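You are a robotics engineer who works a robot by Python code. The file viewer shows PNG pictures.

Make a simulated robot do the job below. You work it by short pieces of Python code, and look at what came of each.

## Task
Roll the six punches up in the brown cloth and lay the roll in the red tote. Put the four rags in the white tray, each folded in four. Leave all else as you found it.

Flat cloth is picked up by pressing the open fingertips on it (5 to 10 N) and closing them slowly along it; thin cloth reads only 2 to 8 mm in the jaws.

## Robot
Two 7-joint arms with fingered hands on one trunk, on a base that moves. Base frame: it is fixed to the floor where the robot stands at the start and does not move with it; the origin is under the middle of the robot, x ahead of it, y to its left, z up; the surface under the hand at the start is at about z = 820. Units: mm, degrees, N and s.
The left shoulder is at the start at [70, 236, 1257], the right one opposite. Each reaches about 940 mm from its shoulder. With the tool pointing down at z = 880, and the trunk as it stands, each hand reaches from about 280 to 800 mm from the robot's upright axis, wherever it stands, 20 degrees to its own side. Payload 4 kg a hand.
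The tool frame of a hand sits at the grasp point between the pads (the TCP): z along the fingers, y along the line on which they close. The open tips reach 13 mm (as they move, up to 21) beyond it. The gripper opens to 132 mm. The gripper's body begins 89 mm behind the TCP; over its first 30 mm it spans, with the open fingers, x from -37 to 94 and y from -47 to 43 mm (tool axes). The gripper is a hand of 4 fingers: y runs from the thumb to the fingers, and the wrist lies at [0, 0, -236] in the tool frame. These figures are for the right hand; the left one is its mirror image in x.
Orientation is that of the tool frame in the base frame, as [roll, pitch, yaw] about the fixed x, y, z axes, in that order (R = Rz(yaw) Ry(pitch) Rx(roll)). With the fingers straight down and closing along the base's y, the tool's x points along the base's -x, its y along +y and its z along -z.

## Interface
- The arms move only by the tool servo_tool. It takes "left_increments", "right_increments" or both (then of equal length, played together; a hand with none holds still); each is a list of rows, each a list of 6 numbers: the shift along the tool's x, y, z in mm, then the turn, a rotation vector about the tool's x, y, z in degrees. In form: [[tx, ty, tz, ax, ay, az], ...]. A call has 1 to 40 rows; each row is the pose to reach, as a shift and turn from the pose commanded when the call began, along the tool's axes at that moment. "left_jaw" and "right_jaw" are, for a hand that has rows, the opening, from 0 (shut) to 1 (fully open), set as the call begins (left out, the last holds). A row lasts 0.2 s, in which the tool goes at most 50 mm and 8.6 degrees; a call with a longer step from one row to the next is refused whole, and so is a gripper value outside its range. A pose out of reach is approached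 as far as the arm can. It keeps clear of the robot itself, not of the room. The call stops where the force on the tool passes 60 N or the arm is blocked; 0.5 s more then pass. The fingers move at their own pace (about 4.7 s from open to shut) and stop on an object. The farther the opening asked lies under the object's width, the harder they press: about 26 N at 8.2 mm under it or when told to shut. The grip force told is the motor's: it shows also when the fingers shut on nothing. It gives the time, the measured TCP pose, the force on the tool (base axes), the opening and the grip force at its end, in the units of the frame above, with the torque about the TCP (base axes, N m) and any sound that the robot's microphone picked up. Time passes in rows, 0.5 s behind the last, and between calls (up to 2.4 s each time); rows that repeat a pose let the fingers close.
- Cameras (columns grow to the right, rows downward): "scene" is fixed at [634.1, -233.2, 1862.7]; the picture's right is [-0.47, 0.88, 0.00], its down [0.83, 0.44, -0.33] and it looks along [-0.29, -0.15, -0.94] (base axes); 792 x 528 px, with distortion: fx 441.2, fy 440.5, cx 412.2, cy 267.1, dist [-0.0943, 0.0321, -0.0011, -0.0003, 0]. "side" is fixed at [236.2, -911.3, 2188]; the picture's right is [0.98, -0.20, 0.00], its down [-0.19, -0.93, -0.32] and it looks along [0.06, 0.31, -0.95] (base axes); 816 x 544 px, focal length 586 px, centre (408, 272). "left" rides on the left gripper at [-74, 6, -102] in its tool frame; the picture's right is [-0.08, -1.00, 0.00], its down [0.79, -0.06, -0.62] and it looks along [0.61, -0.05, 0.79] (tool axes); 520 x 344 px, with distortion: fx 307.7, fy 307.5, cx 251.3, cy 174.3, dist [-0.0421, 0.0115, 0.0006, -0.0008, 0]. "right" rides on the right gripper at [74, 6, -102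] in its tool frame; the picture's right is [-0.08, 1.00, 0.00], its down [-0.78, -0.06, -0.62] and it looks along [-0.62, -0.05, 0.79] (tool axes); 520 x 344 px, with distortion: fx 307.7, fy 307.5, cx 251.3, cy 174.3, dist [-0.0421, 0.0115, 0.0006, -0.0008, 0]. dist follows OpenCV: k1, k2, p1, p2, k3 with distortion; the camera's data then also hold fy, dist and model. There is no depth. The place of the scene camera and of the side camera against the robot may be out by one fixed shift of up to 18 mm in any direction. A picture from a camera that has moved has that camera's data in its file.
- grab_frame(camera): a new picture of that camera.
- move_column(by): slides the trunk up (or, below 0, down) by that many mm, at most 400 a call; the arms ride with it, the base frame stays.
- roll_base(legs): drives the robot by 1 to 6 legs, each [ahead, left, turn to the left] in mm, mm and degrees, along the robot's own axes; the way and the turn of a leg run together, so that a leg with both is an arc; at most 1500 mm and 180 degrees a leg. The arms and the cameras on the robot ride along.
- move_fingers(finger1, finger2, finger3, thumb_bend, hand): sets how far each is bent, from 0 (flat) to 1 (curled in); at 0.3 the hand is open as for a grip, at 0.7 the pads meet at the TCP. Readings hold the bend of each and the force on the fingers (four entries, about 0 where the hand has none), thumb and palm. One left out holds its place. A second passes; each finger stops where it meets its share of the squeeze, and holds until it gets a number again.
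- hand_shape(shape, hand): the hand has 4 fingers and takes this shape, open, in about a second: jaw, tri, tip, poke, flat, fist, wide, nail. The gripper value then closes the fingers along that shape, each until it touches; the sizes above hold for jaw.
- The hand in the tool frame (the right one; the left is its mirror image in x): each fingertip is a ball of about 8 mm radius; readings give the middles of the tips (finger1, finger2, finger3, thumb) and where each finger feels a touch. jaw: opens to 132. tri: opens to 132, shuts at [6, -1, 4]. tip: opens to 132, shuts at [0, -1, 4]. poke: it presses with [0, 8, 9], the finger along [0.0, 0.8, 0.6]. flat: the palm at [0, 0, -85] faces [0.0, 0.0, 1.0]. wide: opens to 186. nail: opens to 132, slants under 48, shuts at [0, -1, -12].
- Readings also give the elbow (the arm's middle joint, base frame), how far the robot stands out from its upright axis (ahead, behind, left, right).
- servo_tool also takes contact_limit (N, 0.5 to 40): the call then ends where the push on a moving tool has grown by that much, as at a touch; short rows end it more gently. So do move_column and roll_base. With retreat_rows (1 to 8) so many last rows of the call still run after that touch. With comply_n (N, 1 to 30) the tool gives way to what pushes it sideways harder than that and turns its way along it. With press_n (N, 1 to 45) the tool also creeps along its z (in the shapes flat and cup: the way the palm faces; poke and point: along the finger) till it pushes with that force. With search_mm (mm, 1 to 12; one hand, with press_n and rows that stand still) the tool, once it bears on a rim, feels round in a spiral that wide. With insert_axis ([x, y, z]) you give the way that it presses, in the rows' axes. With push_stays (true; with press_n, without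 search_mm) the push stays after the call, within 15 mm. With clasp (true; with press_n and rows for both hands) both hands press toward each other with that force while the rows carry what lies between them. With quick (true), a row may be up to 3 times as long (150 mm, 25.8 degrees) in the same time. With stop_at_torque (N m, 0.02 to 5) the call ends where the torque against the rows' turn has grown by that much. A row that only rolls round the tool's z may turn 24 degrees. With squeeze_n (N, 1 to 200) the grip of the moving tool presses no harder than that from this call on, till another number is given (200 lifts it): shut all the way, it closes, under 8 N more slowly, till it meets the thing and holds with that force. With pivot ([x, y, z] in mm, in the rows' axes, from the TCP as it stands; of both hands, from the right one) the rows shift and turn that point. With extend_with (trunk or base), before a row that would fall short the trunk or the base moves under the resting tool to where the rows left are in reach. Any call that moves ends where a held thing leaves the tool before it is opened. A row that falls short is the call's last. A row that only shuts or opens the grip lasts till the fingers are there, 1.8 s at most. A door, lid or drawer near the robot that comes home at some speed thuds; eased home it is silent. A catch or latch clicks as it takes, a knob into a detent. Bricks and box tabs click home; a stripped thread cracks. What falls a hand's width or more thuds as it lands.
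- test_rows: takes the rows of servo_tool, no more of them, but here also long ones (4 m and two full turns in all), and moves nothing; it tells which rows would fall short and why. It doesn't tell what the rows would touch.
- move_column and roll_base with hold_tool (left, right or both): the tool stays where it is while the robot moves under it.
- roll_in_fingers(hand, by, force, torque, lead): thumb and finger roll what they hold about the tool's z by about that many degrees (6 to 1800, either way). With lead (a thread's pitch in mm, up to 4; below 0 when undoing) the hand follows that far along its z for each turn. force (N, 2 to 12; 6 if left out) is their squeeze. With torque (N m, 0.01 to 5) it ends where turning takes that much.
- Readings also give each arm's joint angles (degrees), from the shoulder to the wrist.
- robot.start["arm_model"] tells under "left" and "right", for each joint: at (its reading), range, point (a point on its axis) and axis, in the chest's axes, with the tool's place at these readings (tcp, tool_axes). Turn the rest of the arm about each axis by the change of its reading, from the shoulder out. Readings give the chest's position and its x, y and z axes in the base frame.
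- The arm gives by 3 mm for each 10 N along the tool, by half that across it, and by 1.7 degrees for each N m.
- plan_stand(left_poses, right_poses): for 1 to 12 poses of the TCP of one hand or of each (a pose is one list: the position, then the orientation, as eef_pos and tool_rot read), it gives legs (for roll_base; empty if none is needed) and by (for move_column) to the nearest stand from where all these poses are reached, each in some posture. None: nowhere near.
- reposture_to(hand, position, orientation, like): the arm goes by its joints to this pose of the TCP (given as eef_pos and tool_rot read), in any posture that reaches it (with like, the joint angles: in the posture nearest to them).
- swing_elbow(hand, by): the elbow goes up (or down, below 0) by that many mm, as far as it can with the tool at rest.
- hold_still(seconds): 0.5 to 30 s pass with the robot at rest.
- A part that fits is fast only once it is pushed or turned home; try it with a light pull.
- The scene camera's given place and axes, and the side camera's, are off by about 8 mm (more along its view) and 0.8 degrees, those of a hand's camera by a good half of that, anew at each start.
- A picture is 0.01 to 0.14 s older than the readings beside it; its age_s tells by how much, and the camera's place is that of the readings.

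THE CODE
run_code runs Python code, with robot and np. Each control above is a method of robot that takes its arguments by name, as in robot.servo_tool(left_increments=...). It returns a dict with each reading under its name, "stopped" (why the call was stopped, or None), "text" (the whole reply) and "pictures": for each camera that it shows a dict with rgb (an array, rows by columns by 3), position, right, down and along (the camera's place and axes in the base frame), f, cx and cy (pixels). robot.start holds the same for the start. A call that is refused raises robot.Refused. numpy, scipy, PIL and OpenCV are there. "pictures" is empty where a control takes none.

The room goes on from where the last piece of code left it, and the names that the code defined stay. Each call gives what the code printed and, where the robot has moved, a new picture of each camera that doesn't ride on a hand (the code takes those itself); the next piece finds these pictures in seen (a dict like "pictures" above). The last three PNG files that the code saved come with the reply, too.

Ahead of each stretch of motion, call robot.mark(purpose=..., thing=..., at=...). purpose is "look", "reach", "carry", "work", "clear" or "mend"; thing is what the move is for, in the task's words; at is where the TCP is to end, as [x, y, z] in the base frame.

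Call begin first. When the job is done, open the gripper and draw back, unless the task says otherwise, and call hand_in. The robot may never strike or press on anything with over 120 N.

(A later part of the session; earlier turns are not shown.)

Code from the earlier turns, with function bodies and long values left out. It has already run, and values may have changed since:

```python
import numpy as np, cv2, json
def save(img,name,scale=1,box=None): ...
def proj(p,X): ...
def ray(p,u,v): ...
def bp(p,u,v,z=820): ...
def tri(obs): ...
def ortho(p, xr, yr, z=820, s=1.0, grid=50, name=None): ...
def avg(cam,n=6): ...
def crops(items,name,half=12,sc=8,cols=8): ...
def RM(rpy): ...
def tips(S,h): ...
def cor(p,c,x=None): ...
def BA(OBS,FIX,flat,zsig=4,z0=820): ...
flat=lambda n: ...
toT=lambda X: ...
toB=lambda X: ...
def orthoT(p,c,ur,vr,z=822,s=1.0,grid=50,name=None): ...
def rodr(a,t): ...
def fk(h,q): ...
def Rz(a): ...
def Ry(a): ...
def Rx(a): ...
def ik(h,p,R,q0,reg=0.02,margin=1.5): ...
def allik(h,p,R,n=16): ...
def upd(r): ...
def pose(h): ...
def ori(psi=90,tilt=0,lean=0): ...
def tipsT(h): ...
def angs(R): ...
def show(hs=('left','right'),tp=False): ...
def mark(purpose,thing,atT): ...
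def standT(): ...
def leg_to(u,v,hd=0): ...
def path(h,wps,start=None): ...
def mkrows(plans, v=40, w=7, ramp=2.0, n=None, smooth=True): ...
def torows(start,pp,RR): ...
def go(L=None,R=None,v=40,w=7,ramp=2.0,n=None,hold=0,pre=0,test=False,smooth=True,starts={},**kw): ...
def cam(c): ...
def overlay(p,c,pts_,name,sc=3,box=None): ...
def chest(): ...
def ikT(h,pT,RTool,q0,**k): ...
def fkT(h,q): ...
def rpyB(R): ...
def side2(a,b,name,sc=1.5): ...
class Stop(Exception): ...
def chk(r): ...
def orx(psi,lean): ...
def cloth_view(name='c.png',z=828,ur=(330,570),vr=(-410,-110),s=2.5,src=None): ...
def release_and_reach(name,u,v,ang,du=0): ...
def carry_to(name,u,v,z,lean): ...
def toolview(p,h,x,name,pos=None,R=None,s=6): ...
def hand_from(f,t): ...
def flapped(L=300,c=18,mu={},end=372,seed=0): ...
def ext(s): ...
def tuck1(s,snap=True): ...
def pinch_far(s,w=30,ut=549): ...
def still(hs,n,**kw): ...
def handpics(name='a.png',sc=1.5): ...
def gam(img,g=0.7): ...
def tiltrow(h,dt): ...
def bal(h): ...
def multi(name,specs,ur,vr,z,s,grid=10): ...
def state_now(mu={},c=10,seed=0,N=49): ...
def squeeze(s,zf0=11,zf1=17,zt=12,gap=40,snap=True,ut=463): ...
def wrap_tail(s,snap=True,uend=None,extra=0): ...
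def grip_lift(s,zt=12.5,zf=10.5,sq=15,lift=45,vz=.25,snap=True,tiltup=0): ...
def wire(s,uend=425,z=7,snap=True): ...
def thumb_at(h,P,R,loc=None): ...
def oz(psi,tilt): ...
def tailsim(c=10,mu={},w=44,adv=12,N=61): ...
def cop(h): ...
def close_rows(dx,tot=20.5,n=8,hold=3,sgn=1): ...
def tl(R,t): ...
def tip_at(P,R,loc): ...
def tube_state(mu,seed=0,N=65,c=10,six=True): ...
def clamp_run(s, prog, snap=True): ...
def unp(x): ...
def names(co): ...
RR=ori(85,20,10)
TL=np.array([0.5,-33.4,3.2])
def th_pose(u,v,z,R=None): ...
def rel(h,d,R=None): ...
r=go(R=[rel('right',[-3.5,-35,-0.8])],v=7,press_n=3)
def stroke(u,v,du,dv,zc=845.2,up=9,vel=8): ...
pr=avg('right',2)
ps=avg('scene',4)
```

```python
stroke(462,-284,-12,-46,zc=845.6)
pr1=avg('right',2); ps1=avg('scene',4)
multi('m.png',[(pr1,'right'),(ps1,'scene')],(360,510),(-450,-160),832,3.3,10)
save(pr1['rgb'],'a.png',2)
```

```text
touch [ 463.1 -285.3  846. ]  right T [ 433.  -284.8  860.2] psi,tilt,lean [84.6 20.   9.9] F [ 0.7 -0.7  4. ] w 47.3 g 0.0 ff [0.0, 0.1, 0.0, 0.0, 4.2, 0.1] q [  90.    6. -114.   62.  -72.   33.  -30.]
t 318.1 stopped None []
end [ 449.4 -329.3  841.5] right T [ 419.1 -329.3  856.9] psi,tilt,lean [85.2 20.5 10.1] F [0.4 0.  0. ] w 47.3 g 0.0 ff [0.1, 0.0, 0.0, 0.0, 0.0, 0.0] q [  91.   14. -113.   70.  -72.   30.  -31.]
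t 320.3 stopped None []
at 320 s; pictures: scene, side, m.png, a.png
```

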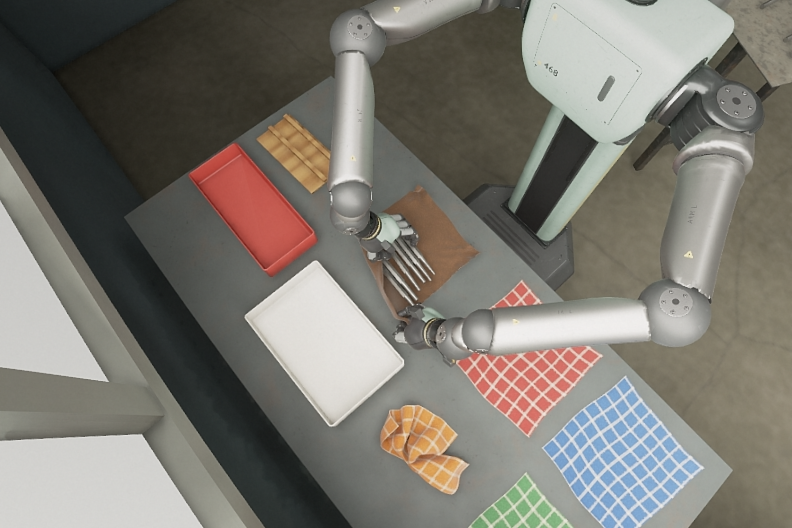

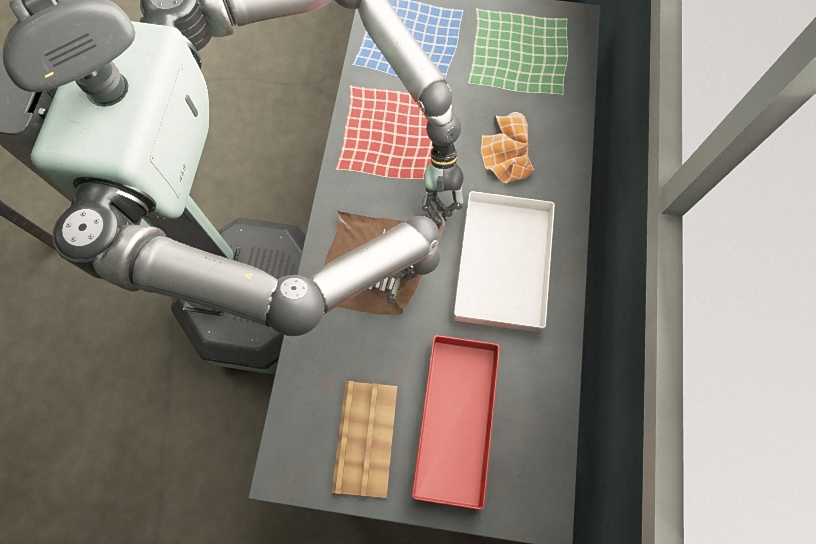

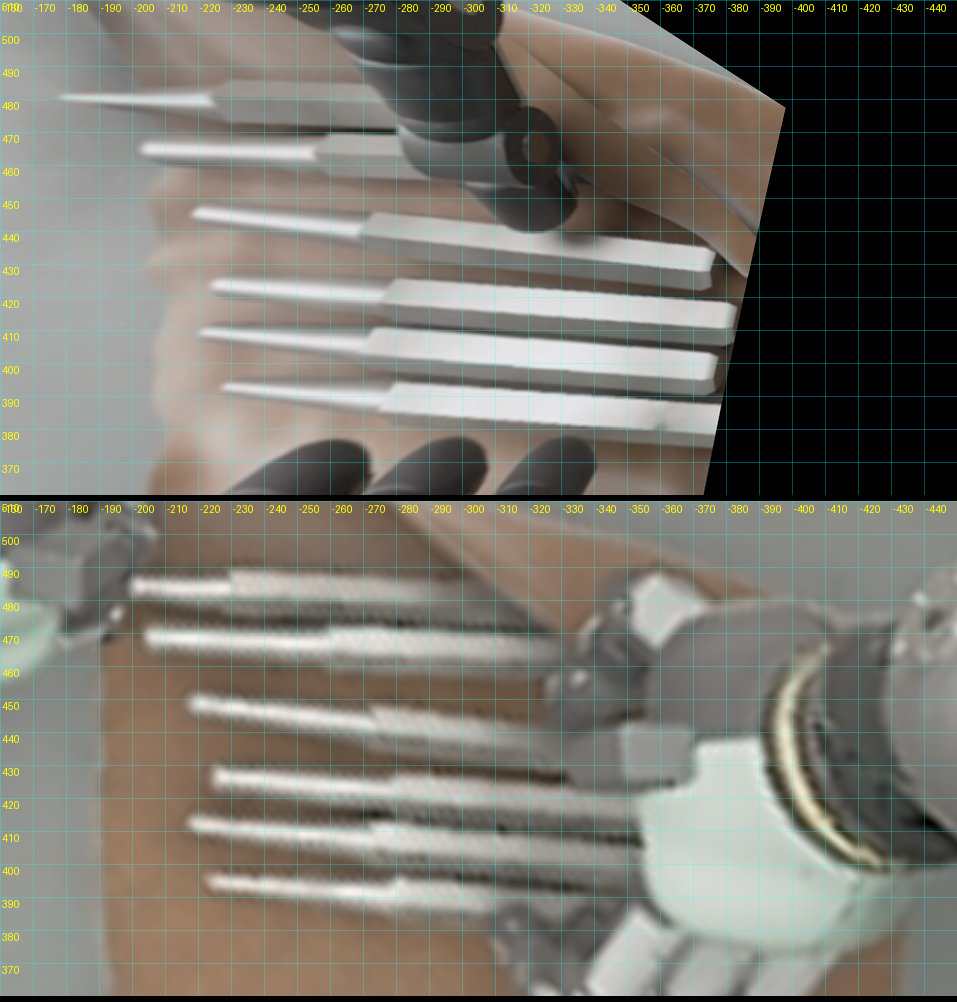

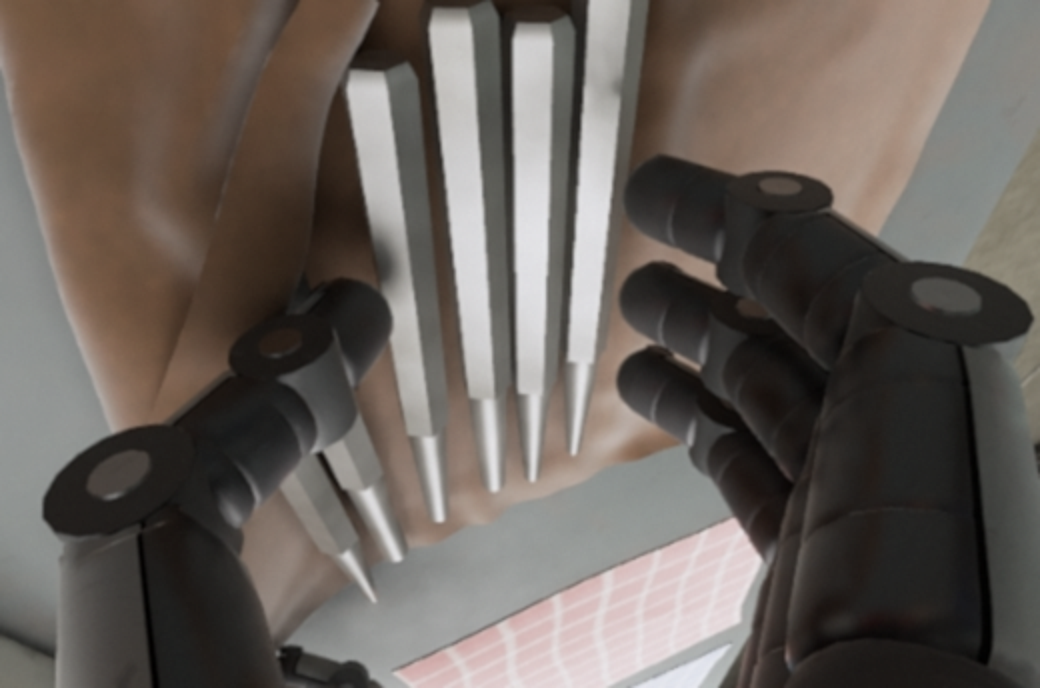

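```python
stroke(462.5,-292,-0.7,-21,zc=845.6,up=12)
stroke(478,-263,-1.3,-46,zc=845.6)
pr1=avg('right',2); ps1=avg('scene',4)
multi('m.png',[(pr1,'right'),(ps1,'scene')],(360,530),(-450,-160),832,3.3,10)
save(gam(pr1['rgb'],0.8),'a.png',2)
```

```text
touch [ 462.1 -291.   845.8]  right T [ 432.  -290.7  860.1] psi,tilt,lean [85.4 19.9 10. ] F [ 0.2 -0.   0.3] w 47.9 g 0.0 ff [0.0, 0.0, 0.0, 0.0, 0.3, 0.1] q [  92.    7. -116.   64.  -69.   35.  -29.]
t 322.6 stopped None []
end [ 461.3 -312.4  845.3] right T [ 431.1 -311.8  859.5] psi,tilt,lean [84.9 19.5 10.3] F [-0.3  1.2  4.3] w 47.3 g 0.1 ff [0.1, 0.0, 0.0, 0.0, 4.2, 0.1] q [  92.   11. -116.   67.  -69.   34.  -29.]
t 324.3 stopped None []
touch [ 476.4 -263.   844.9]  right T [ 447.8 -262.4  859.5] psi,tilt,lean [84.7 20.2  9.8] F [ 1.  -0.3  3.9] w 47.3 g 0.0 ff [0.0, 0.1, 0.1, 0.0, 3.4, 0.1] q [  91.   -1. -120.   53.  -70.   40.  -31.]
t 326.3 stopped None []
end [ 475.7 -308.3  844.7] right T [ 446.8 -307.2  860.1] psi,tilt,lean [85.  19.9 10.4] F [0.3 1.4 5.9] w 47.6 g 0.1 ff [0.0, 0.0, 0.0, 0.0, 5.6, 0.0] q [  92.    7. -118.   60.  -70.   37.  -33.]
t 328.6 stopped None []
at 329 s; pictures: scene, side, m.png, a.png
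```

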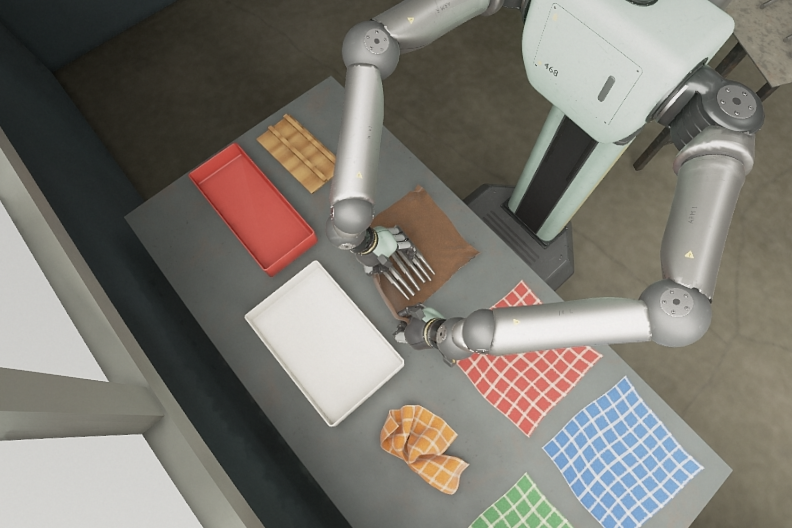

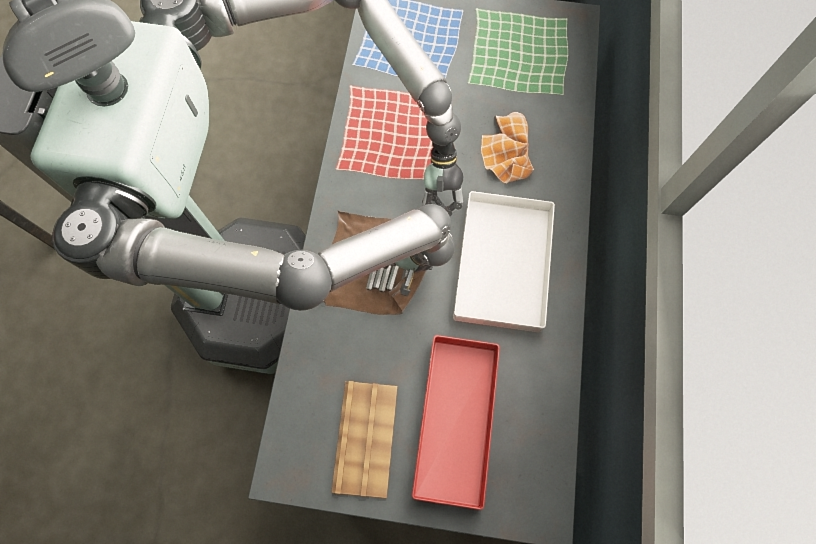

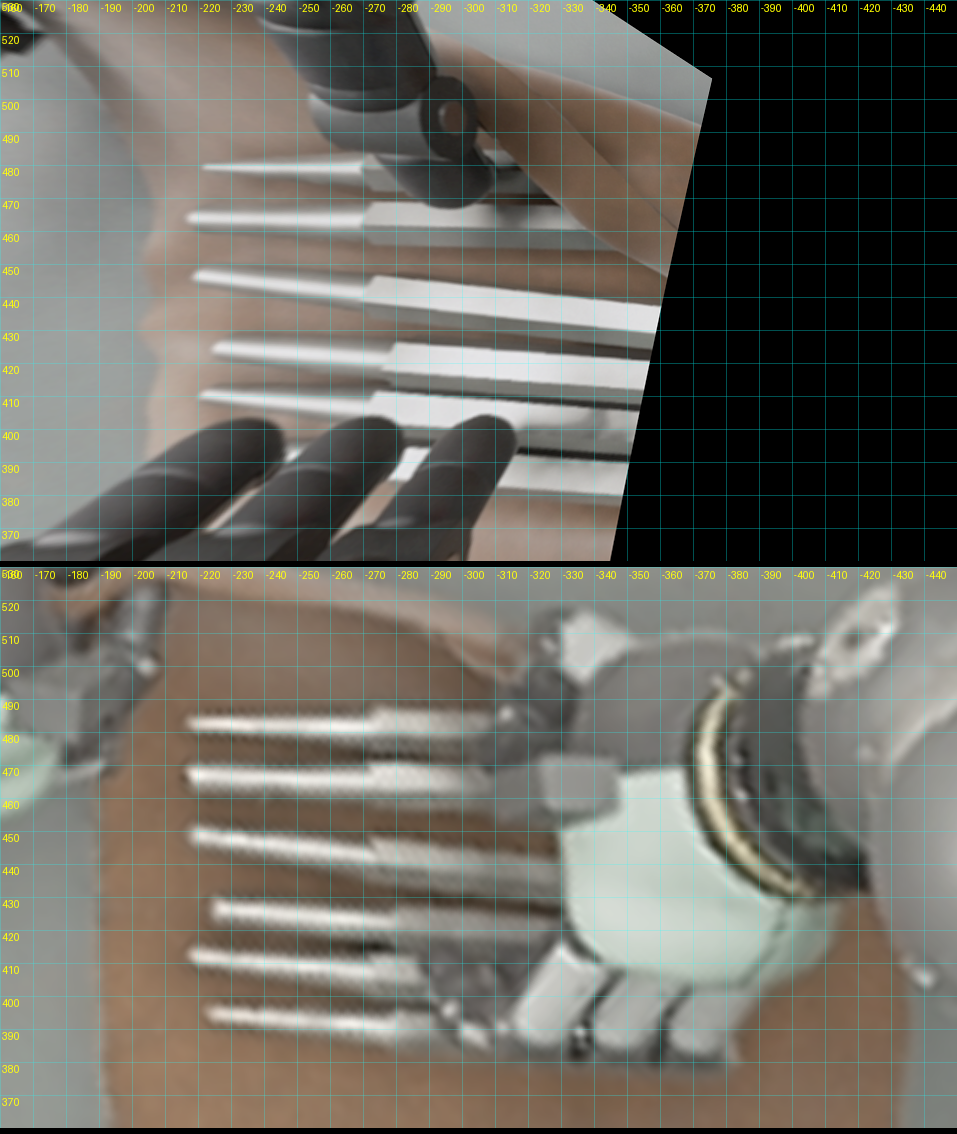

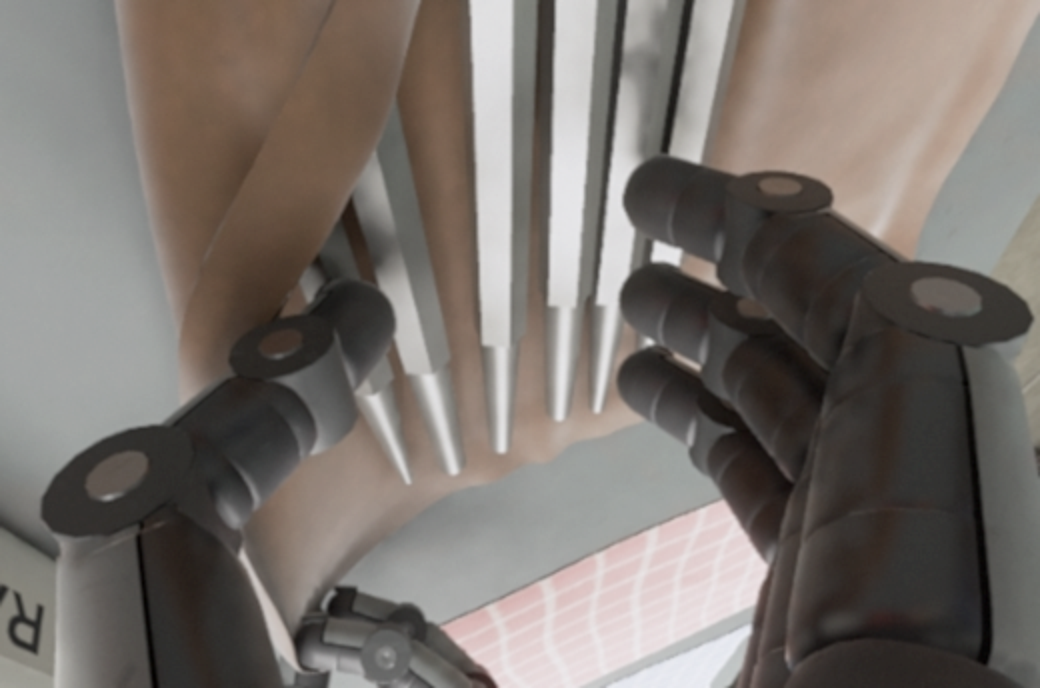

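```python
Rv=oz(88,1.0)
mark('work','punches',np.array([434,-303,838.5]))
r=go(R=[(np.array([443,-306,865.]),ori(86,15,7)),(np.array([438,-304,860.]),ori(87,6,3)),(np.array([434,-303,853.]),Rv)],n=11,right_jaw=0.82); chk(r); show(['right'],True)
r=go(R=[(np.array([434,-303,838.7]),Rv)],n=4,contact_limit=4); chk(r) if r['stopped'] is None else print(r['stopped']); show(['left','right'],True)
pr1=avg('right',2); ps1=avg('scene',4)
multi('m.png',[(pr1,'right'),(ps1,'scene')],(340,540),(-450,-160),832,3.3,10)
save(gam(pr1['rgb'],0.8),'a.png',2)
```

```text
right T [ 432.6 -304.2  850.8] psi,tilt,lean [88.   1.  -0.1] F [-0.   0.1  0. ] w 108.5 g 0.1 ff [0.0, 0.1, 0.0, 0.0, 0.1, 0.0] q [  95.   12. -115.   86.  -67.    7.  -14.]
   tips [[22.1, 62.4, 6.2], [0.7, 61.6, 5.9], [-23.2, 62.8, 6.1], [0.5, -63.4, 4.2]] bend [0.37, 0.37, 0.37, 0.37] T [[369.4, -324.2, 845.7], [371.0, -302.8, 846.0], [370.6, -278.9, 845.8], [495.9, -307.0, 845.5]]
t 332.0 stopped None []
left T [ 532.9 -180.7  850.1] psi,tilt,lean [ 85.3  -6.1 -29.8] F [-0.2 -0.9 -0.1] w 0.0 g 11.0 ff [0.0, 0.0, 0.0, 0.0, 0.1, 0.0] q [  88.   31. -114.   79.  -38.   17.  -39.]
   tips [[-23.4, -5.6, 2.5], [-0.6, 15.1, 6.5], [23.4, 5.4, 4.4], [0.4, -2.0, 1.5]] bend [0.75, 0.65, 0.71, 0.7] T [[540.6, -161.7, 837.3], [518.7, -183.1, 842.2], [526.1, -203.1, 857.0], [535.0, -181.8, 849.3]]
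right T [ 434.  -302.7  838.8] psi,tilt,lean [88.   1.1 -0.1] F [ 0.2 -0.   0.7] w 108.8 g 0.0 ff [0.2, 0.1, 0.1, 0.0, 0.4, 0.1] q [  94.   11. -116.   84.  -66.    7.  -14.]
   tips [[22.1, 62.4, 6.2], [0.7, 61.6, 5.9], [-23.2, 62.8, 6.1], [0.0, -63.5, 3.4]] bend [0.37, 0.37, 0.37, 0.37] T [[370.7, -322.6, 833.8], [372.3, -301.2, 834.1], [371.9, -277.3, 833.9], [497.4, -304.9, 834.2]]
t 333.1 stopped None []
at 333 s; pictures: scene, side, m.png, a.png
```

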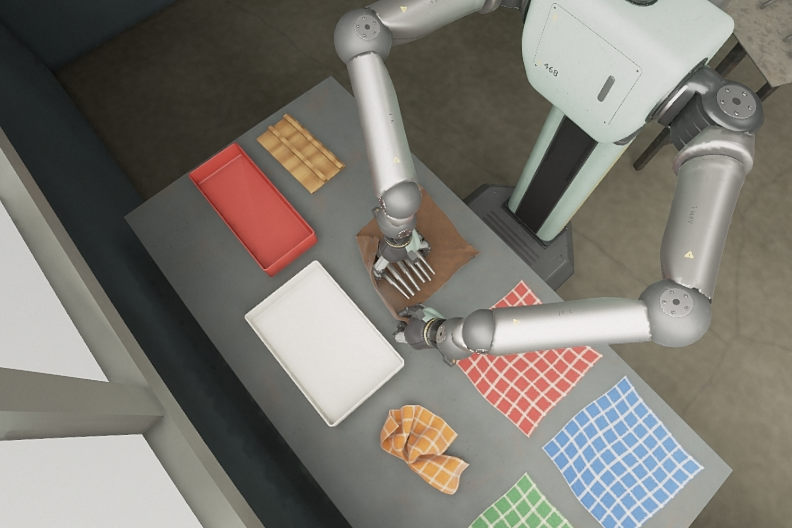

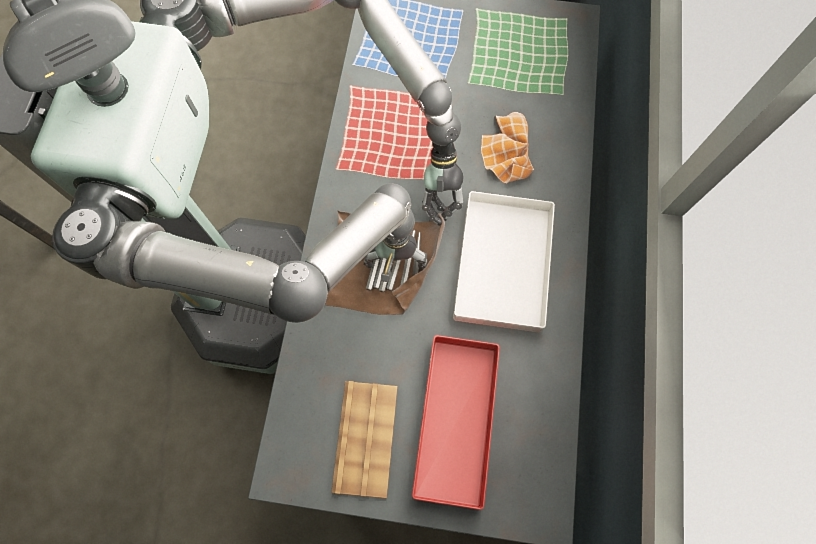

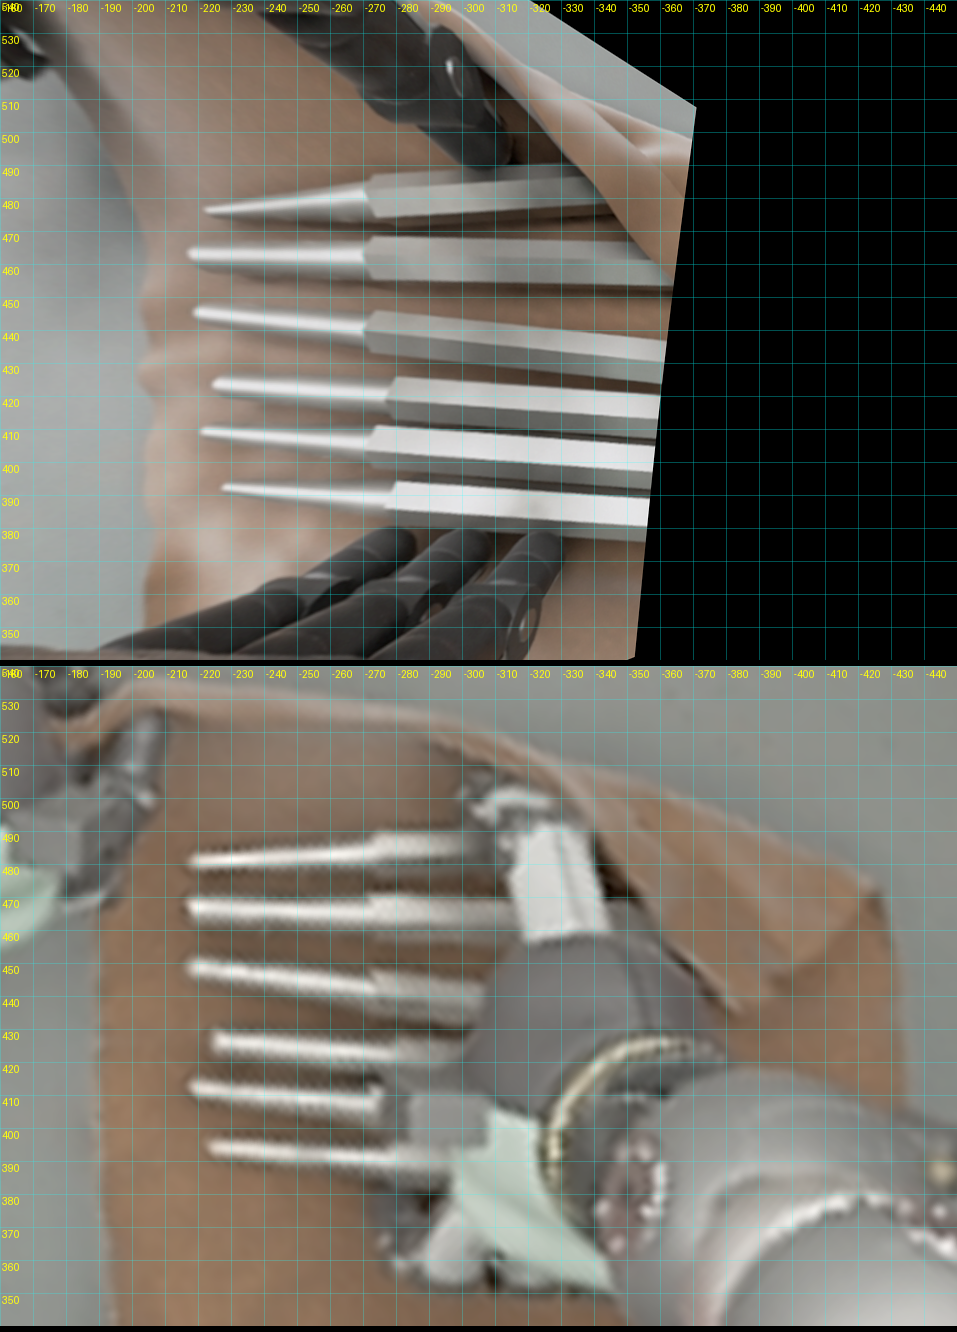

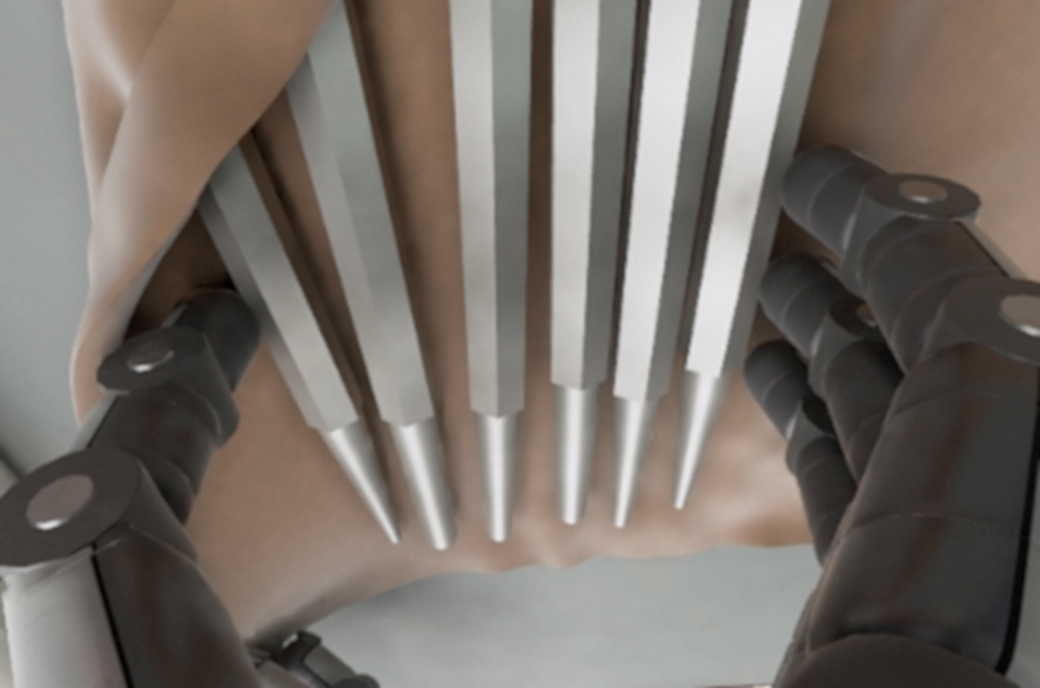

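```python
r=go(R=[(np.array([434,-312,839.3]),Rv)],n=4,hold=6,right_jaw=0.58,squeeze_n=7); chk(r); show(['left','right'],True)
pr1=avg('right',2); ps1=avg('scene',4)
multi('m.png',[(pr1,'right'),(ps1,'scene')],(340,540),(-450,-160),832,3.3,10)
save(gam(pr1['rgb'],0.8),'a.png',2)
```

```text
left T [ 532.7 -180.5  850.2] psi,tilt,lean [ 85.3  -6.1 -29.8] F [-0.1 -0.7  0. ] w 0.0 g 11.0 ff [0.0, 0.0, 0.1, 0.1, 0.1, 0.0] q [  88.   31. -114.   79.  -38.   17.  -39.]
   tips [[-23.4, -5.6, 2.5], [-0.6, 15.1, 6.5], [23.4, 5.4, 4.4], [0.4, -2.0, 1.5]] bend [0.75, 0.65, 0.71, 0.7] T [[540.5, -161.5, 837.4], [518.5, -182.9, 842.3], [525.9, -202.9, 857.1], [534.9, -181.6, 849.4]]
right T [ 433.6 -312.4  839.7] psi,tilt,lean [88.   1.1 -0.1] F [-1.   0.3  3.2] w 78.2 g 0.1 ff [1.7, 1.5, 1.4, 0.0, 3.1, 0.0] q [  94.   12. -116.   85.  -66.    6.  -15.]
   tips [[23.4, 47.5, 5.4], [-0.2, 45.1, 4.6], [-22.9, 45.9, 5.1], [-0.5, -50.7, 3.6]] bend [0.47, 0.47, 0.47, 0.46] T [[385.2, -334.1, 835.3], [388.4, -310.6, 836.0], [388.4, -287.9, 835.4], [484.2, -313.7, 835.1]]
t 335.6 stopped None []
at 336 s; pictures: scene, side, m.png, a.png
```

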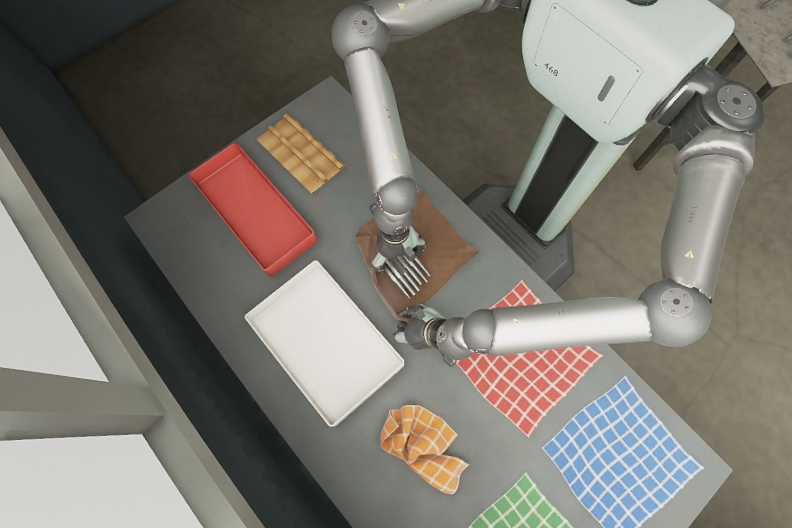

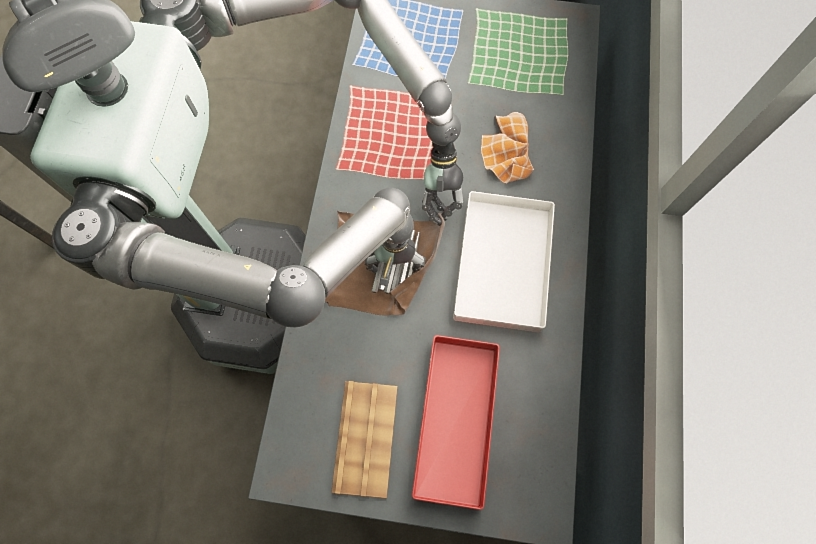

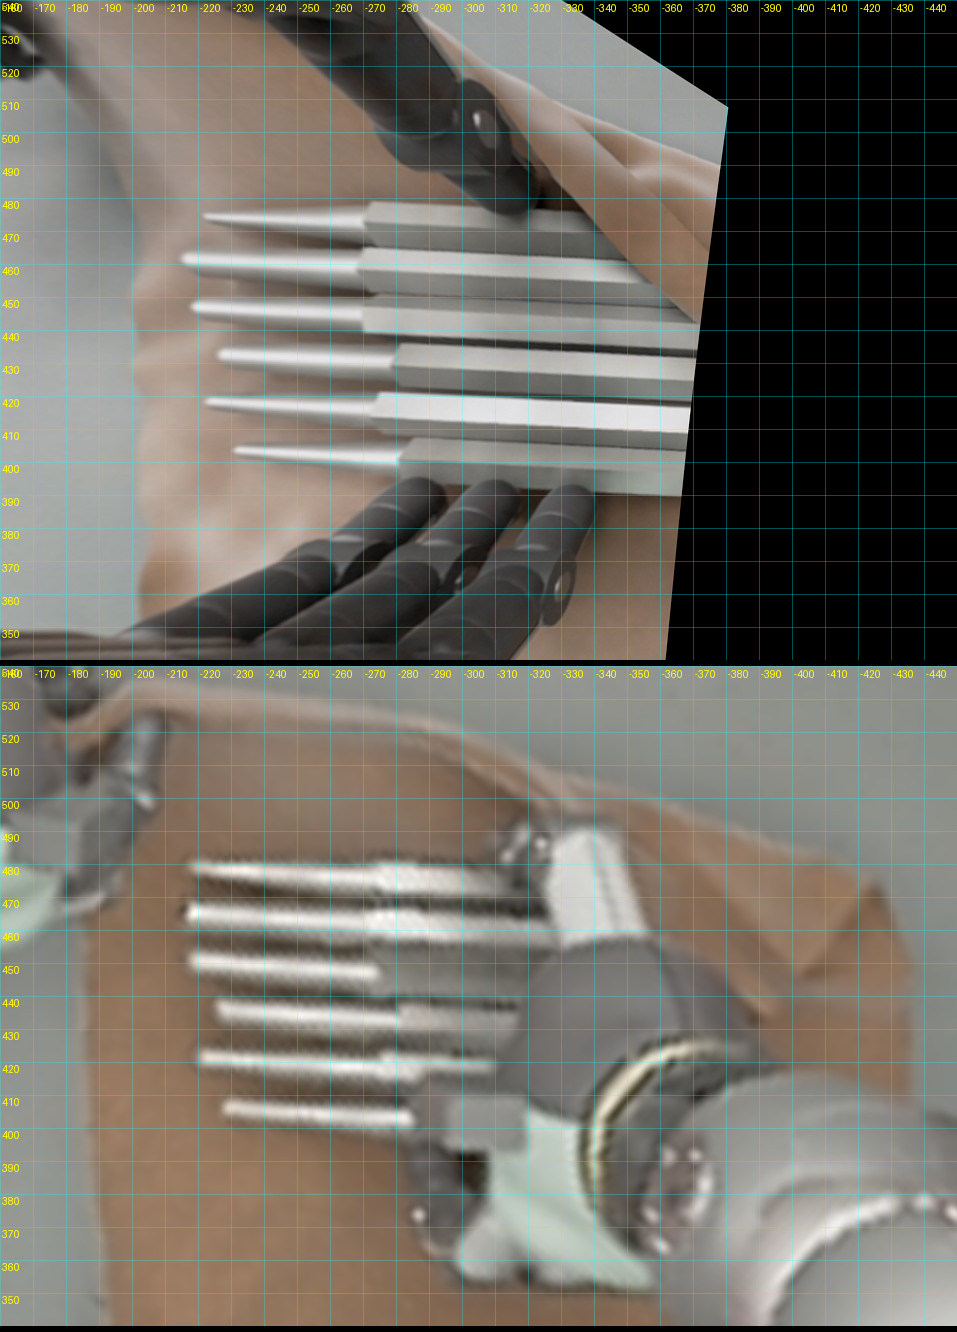

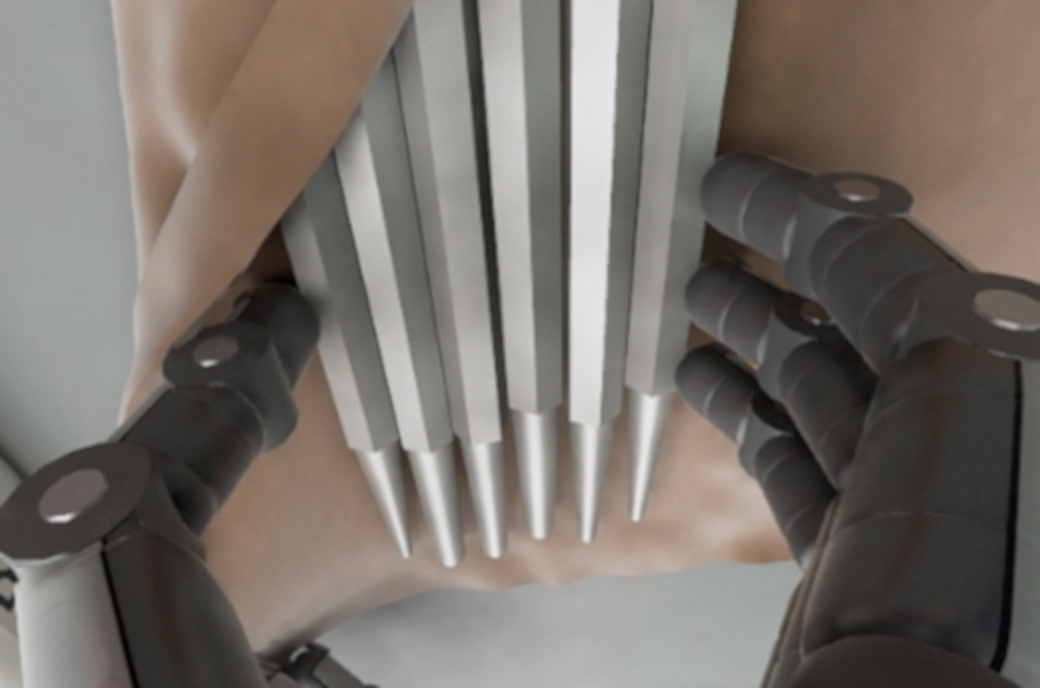

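```python
r=still(['right'],8,right_jaw=0.40,squeeze_n=14); chk(r); show(['right'],True)
pr1=avg('right',2); ps1=avg('scene',4)
multi('m.png',[(pr1,'right'),(ps1,'scene')],(340,540),(-450,-160),832,3.3,10)
save(gam(pr1['rgb'],0.8),'a.png',2)
```

```text
right T [ 433.9 -311.9  841.5] psi,tilt,lean [88.   1.1 -0.1] F [-0.7  0.2  6.1] w 71.4 g 4.7 ff [1.9, 2.1, 1.9, 0.1, 4.0, 0.1] q [  94.   12. -116.   85.  -66.    7.  -15.]
   tips [[22.8, 43.5, 5.1], [0.1, 42.8, 4.8], [-22.6, 42.2, 5.0], [-0.2, -46.1, 3.8]] bend [0.48, 0.49, 0.49, 0.48] T [[389.5, -333.1, 837.3], [391.0, -310.5, 837.5], [392.4, -287.8, 837.3], [479.9, -313.3, 836.8]]
t 342.3 stopped None []
at 345 s; pictures: scene, side, m.png, a.png
```

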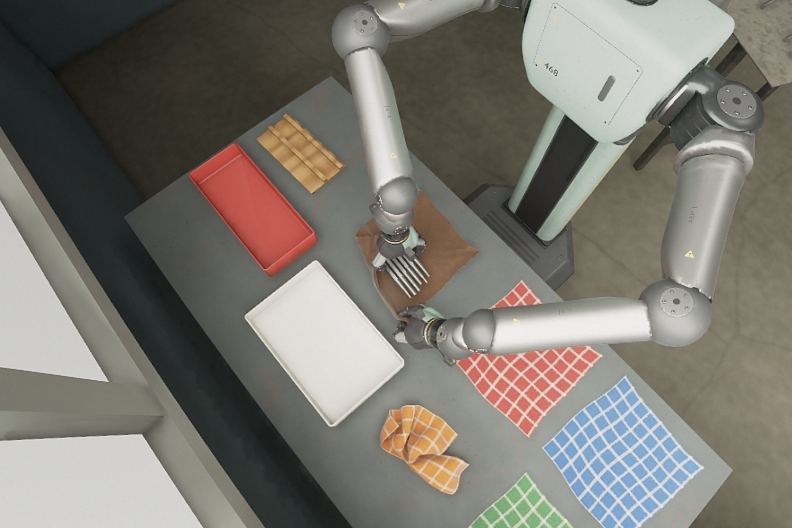

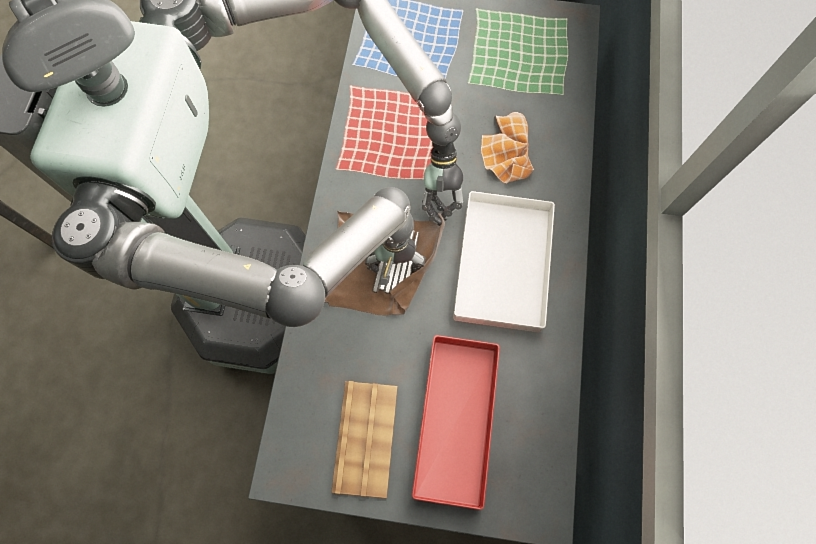

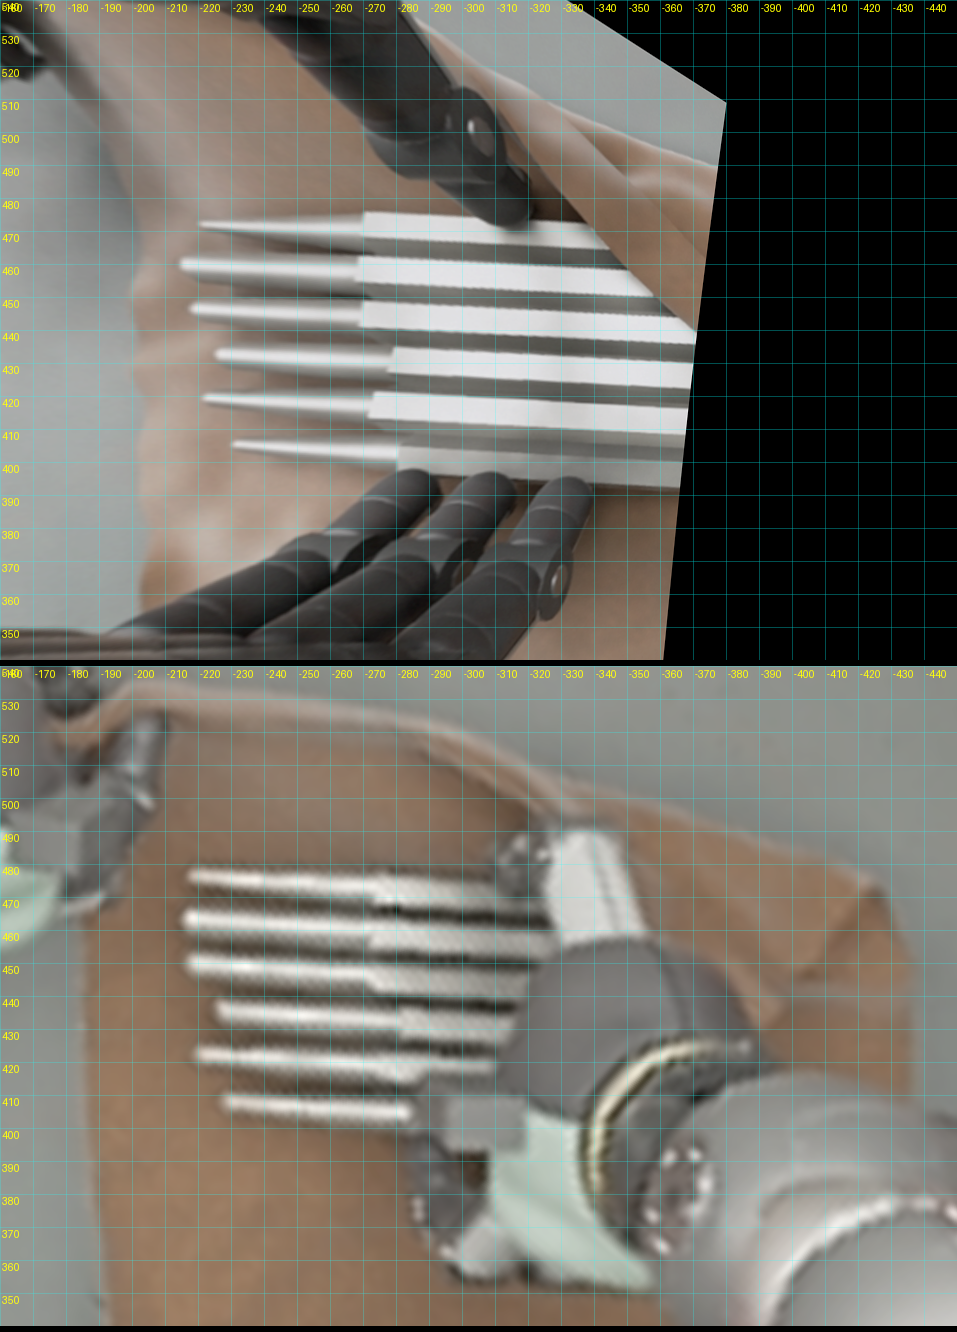

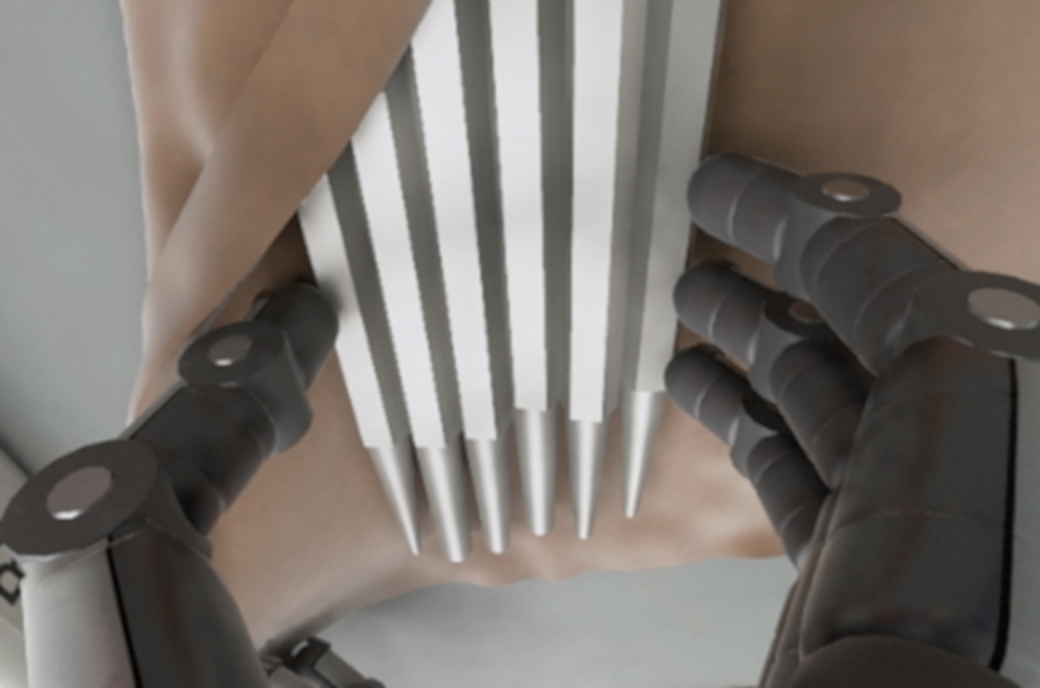

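```python
F3=np.array([-23,55,5.8])
Rs=oz(80,-30)
def f3_pose(u,v,z,R=None):
    R=Rs if R is None else R
    return (tip_at(np.array([u,v,z],float),R,F3),R)
A=f3_pose(403,-399,846)
print(A[0], A[0]+Rs@np.array([0,-57,4]))
p_,R_=pose('right')
mark('mend','brown cloth',A[0])
W=[(p_+np.array([0,0,3]),R_),(p_+np.array([0,-2,22]),oz(88,-3)),(np.array([442,-375,884.]),oz(84,-18)),A]
r=go(R=W,v=22,w=6,pre=1,right_jaw=0.70); chk(r); show(['left','right'],True)
pr1=avg('right',2); ps1=avg('scene',4); pd1=avg('side',4)
multi('m.png',[(pr1,'right'),(ps1,'scene'),(pd1,'side')],(380,540),(-460,-170),834,3.0,10)
save(gam(pr1['rgb'],0.8),'a.png',2)
```

```text
[ 443.05791869 -429.41810393  878.52294734] [ 493.64104051 -438.33727308  903.55884573]
left T [ 533.  -180.9  850.1] psi,tilt,lean [ 85.3  -6.2 -29.8] F [-0.2 -0.3  0. ] w 0.0 g 11.3 ff [0.1, 0.0, 0.0, 0.0, 0.1, 0.1] q [  89.   31. -114.   79.  -38.   17.  -39.]
   tips [[-23.4, -5.6, 2.5], [-0.6, 15.1, 6.5], [23.4, 5.4, 4.4], [0.4, -2.0, 1.5]] bend [0.75, 0.65, 0.71, 0.7] T [[540.7, -161.8, 837.3], [518.8, -183.3, 842.2], [526.2, -203.3, 857.0], [535.1, -182.0, 849.3]]
right T [ 443.2 -430.1  876. ] psi,tilt,lean [ 78.6 -29.5  -5.6] F [ 0.1  0.  -0.5] w 92.5 g 0.0 ff [0.1, 0.0, 0.0, 0.0, 0.1, 0.0] q [ 100.   31. -122.  117.  -63.  -35.    2.]
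   tips [[22.8, 53.5, 4.4], [0.2, 54.2, 4.2], [-23.2, 55.0, 5.3], [0.3, -55.6, 2.3]] bend [0.42, 0.42, 0.42, 0.42] T [[395.8, -444.9, 845.4], [399.0, -422.5, 845.3], [402.9, -399.5, 844.0], [491.7, -438.9, 901.8]]
t 349.5 stopped None []
at 349 s; pictures: scene, side, m.png, a.png
```

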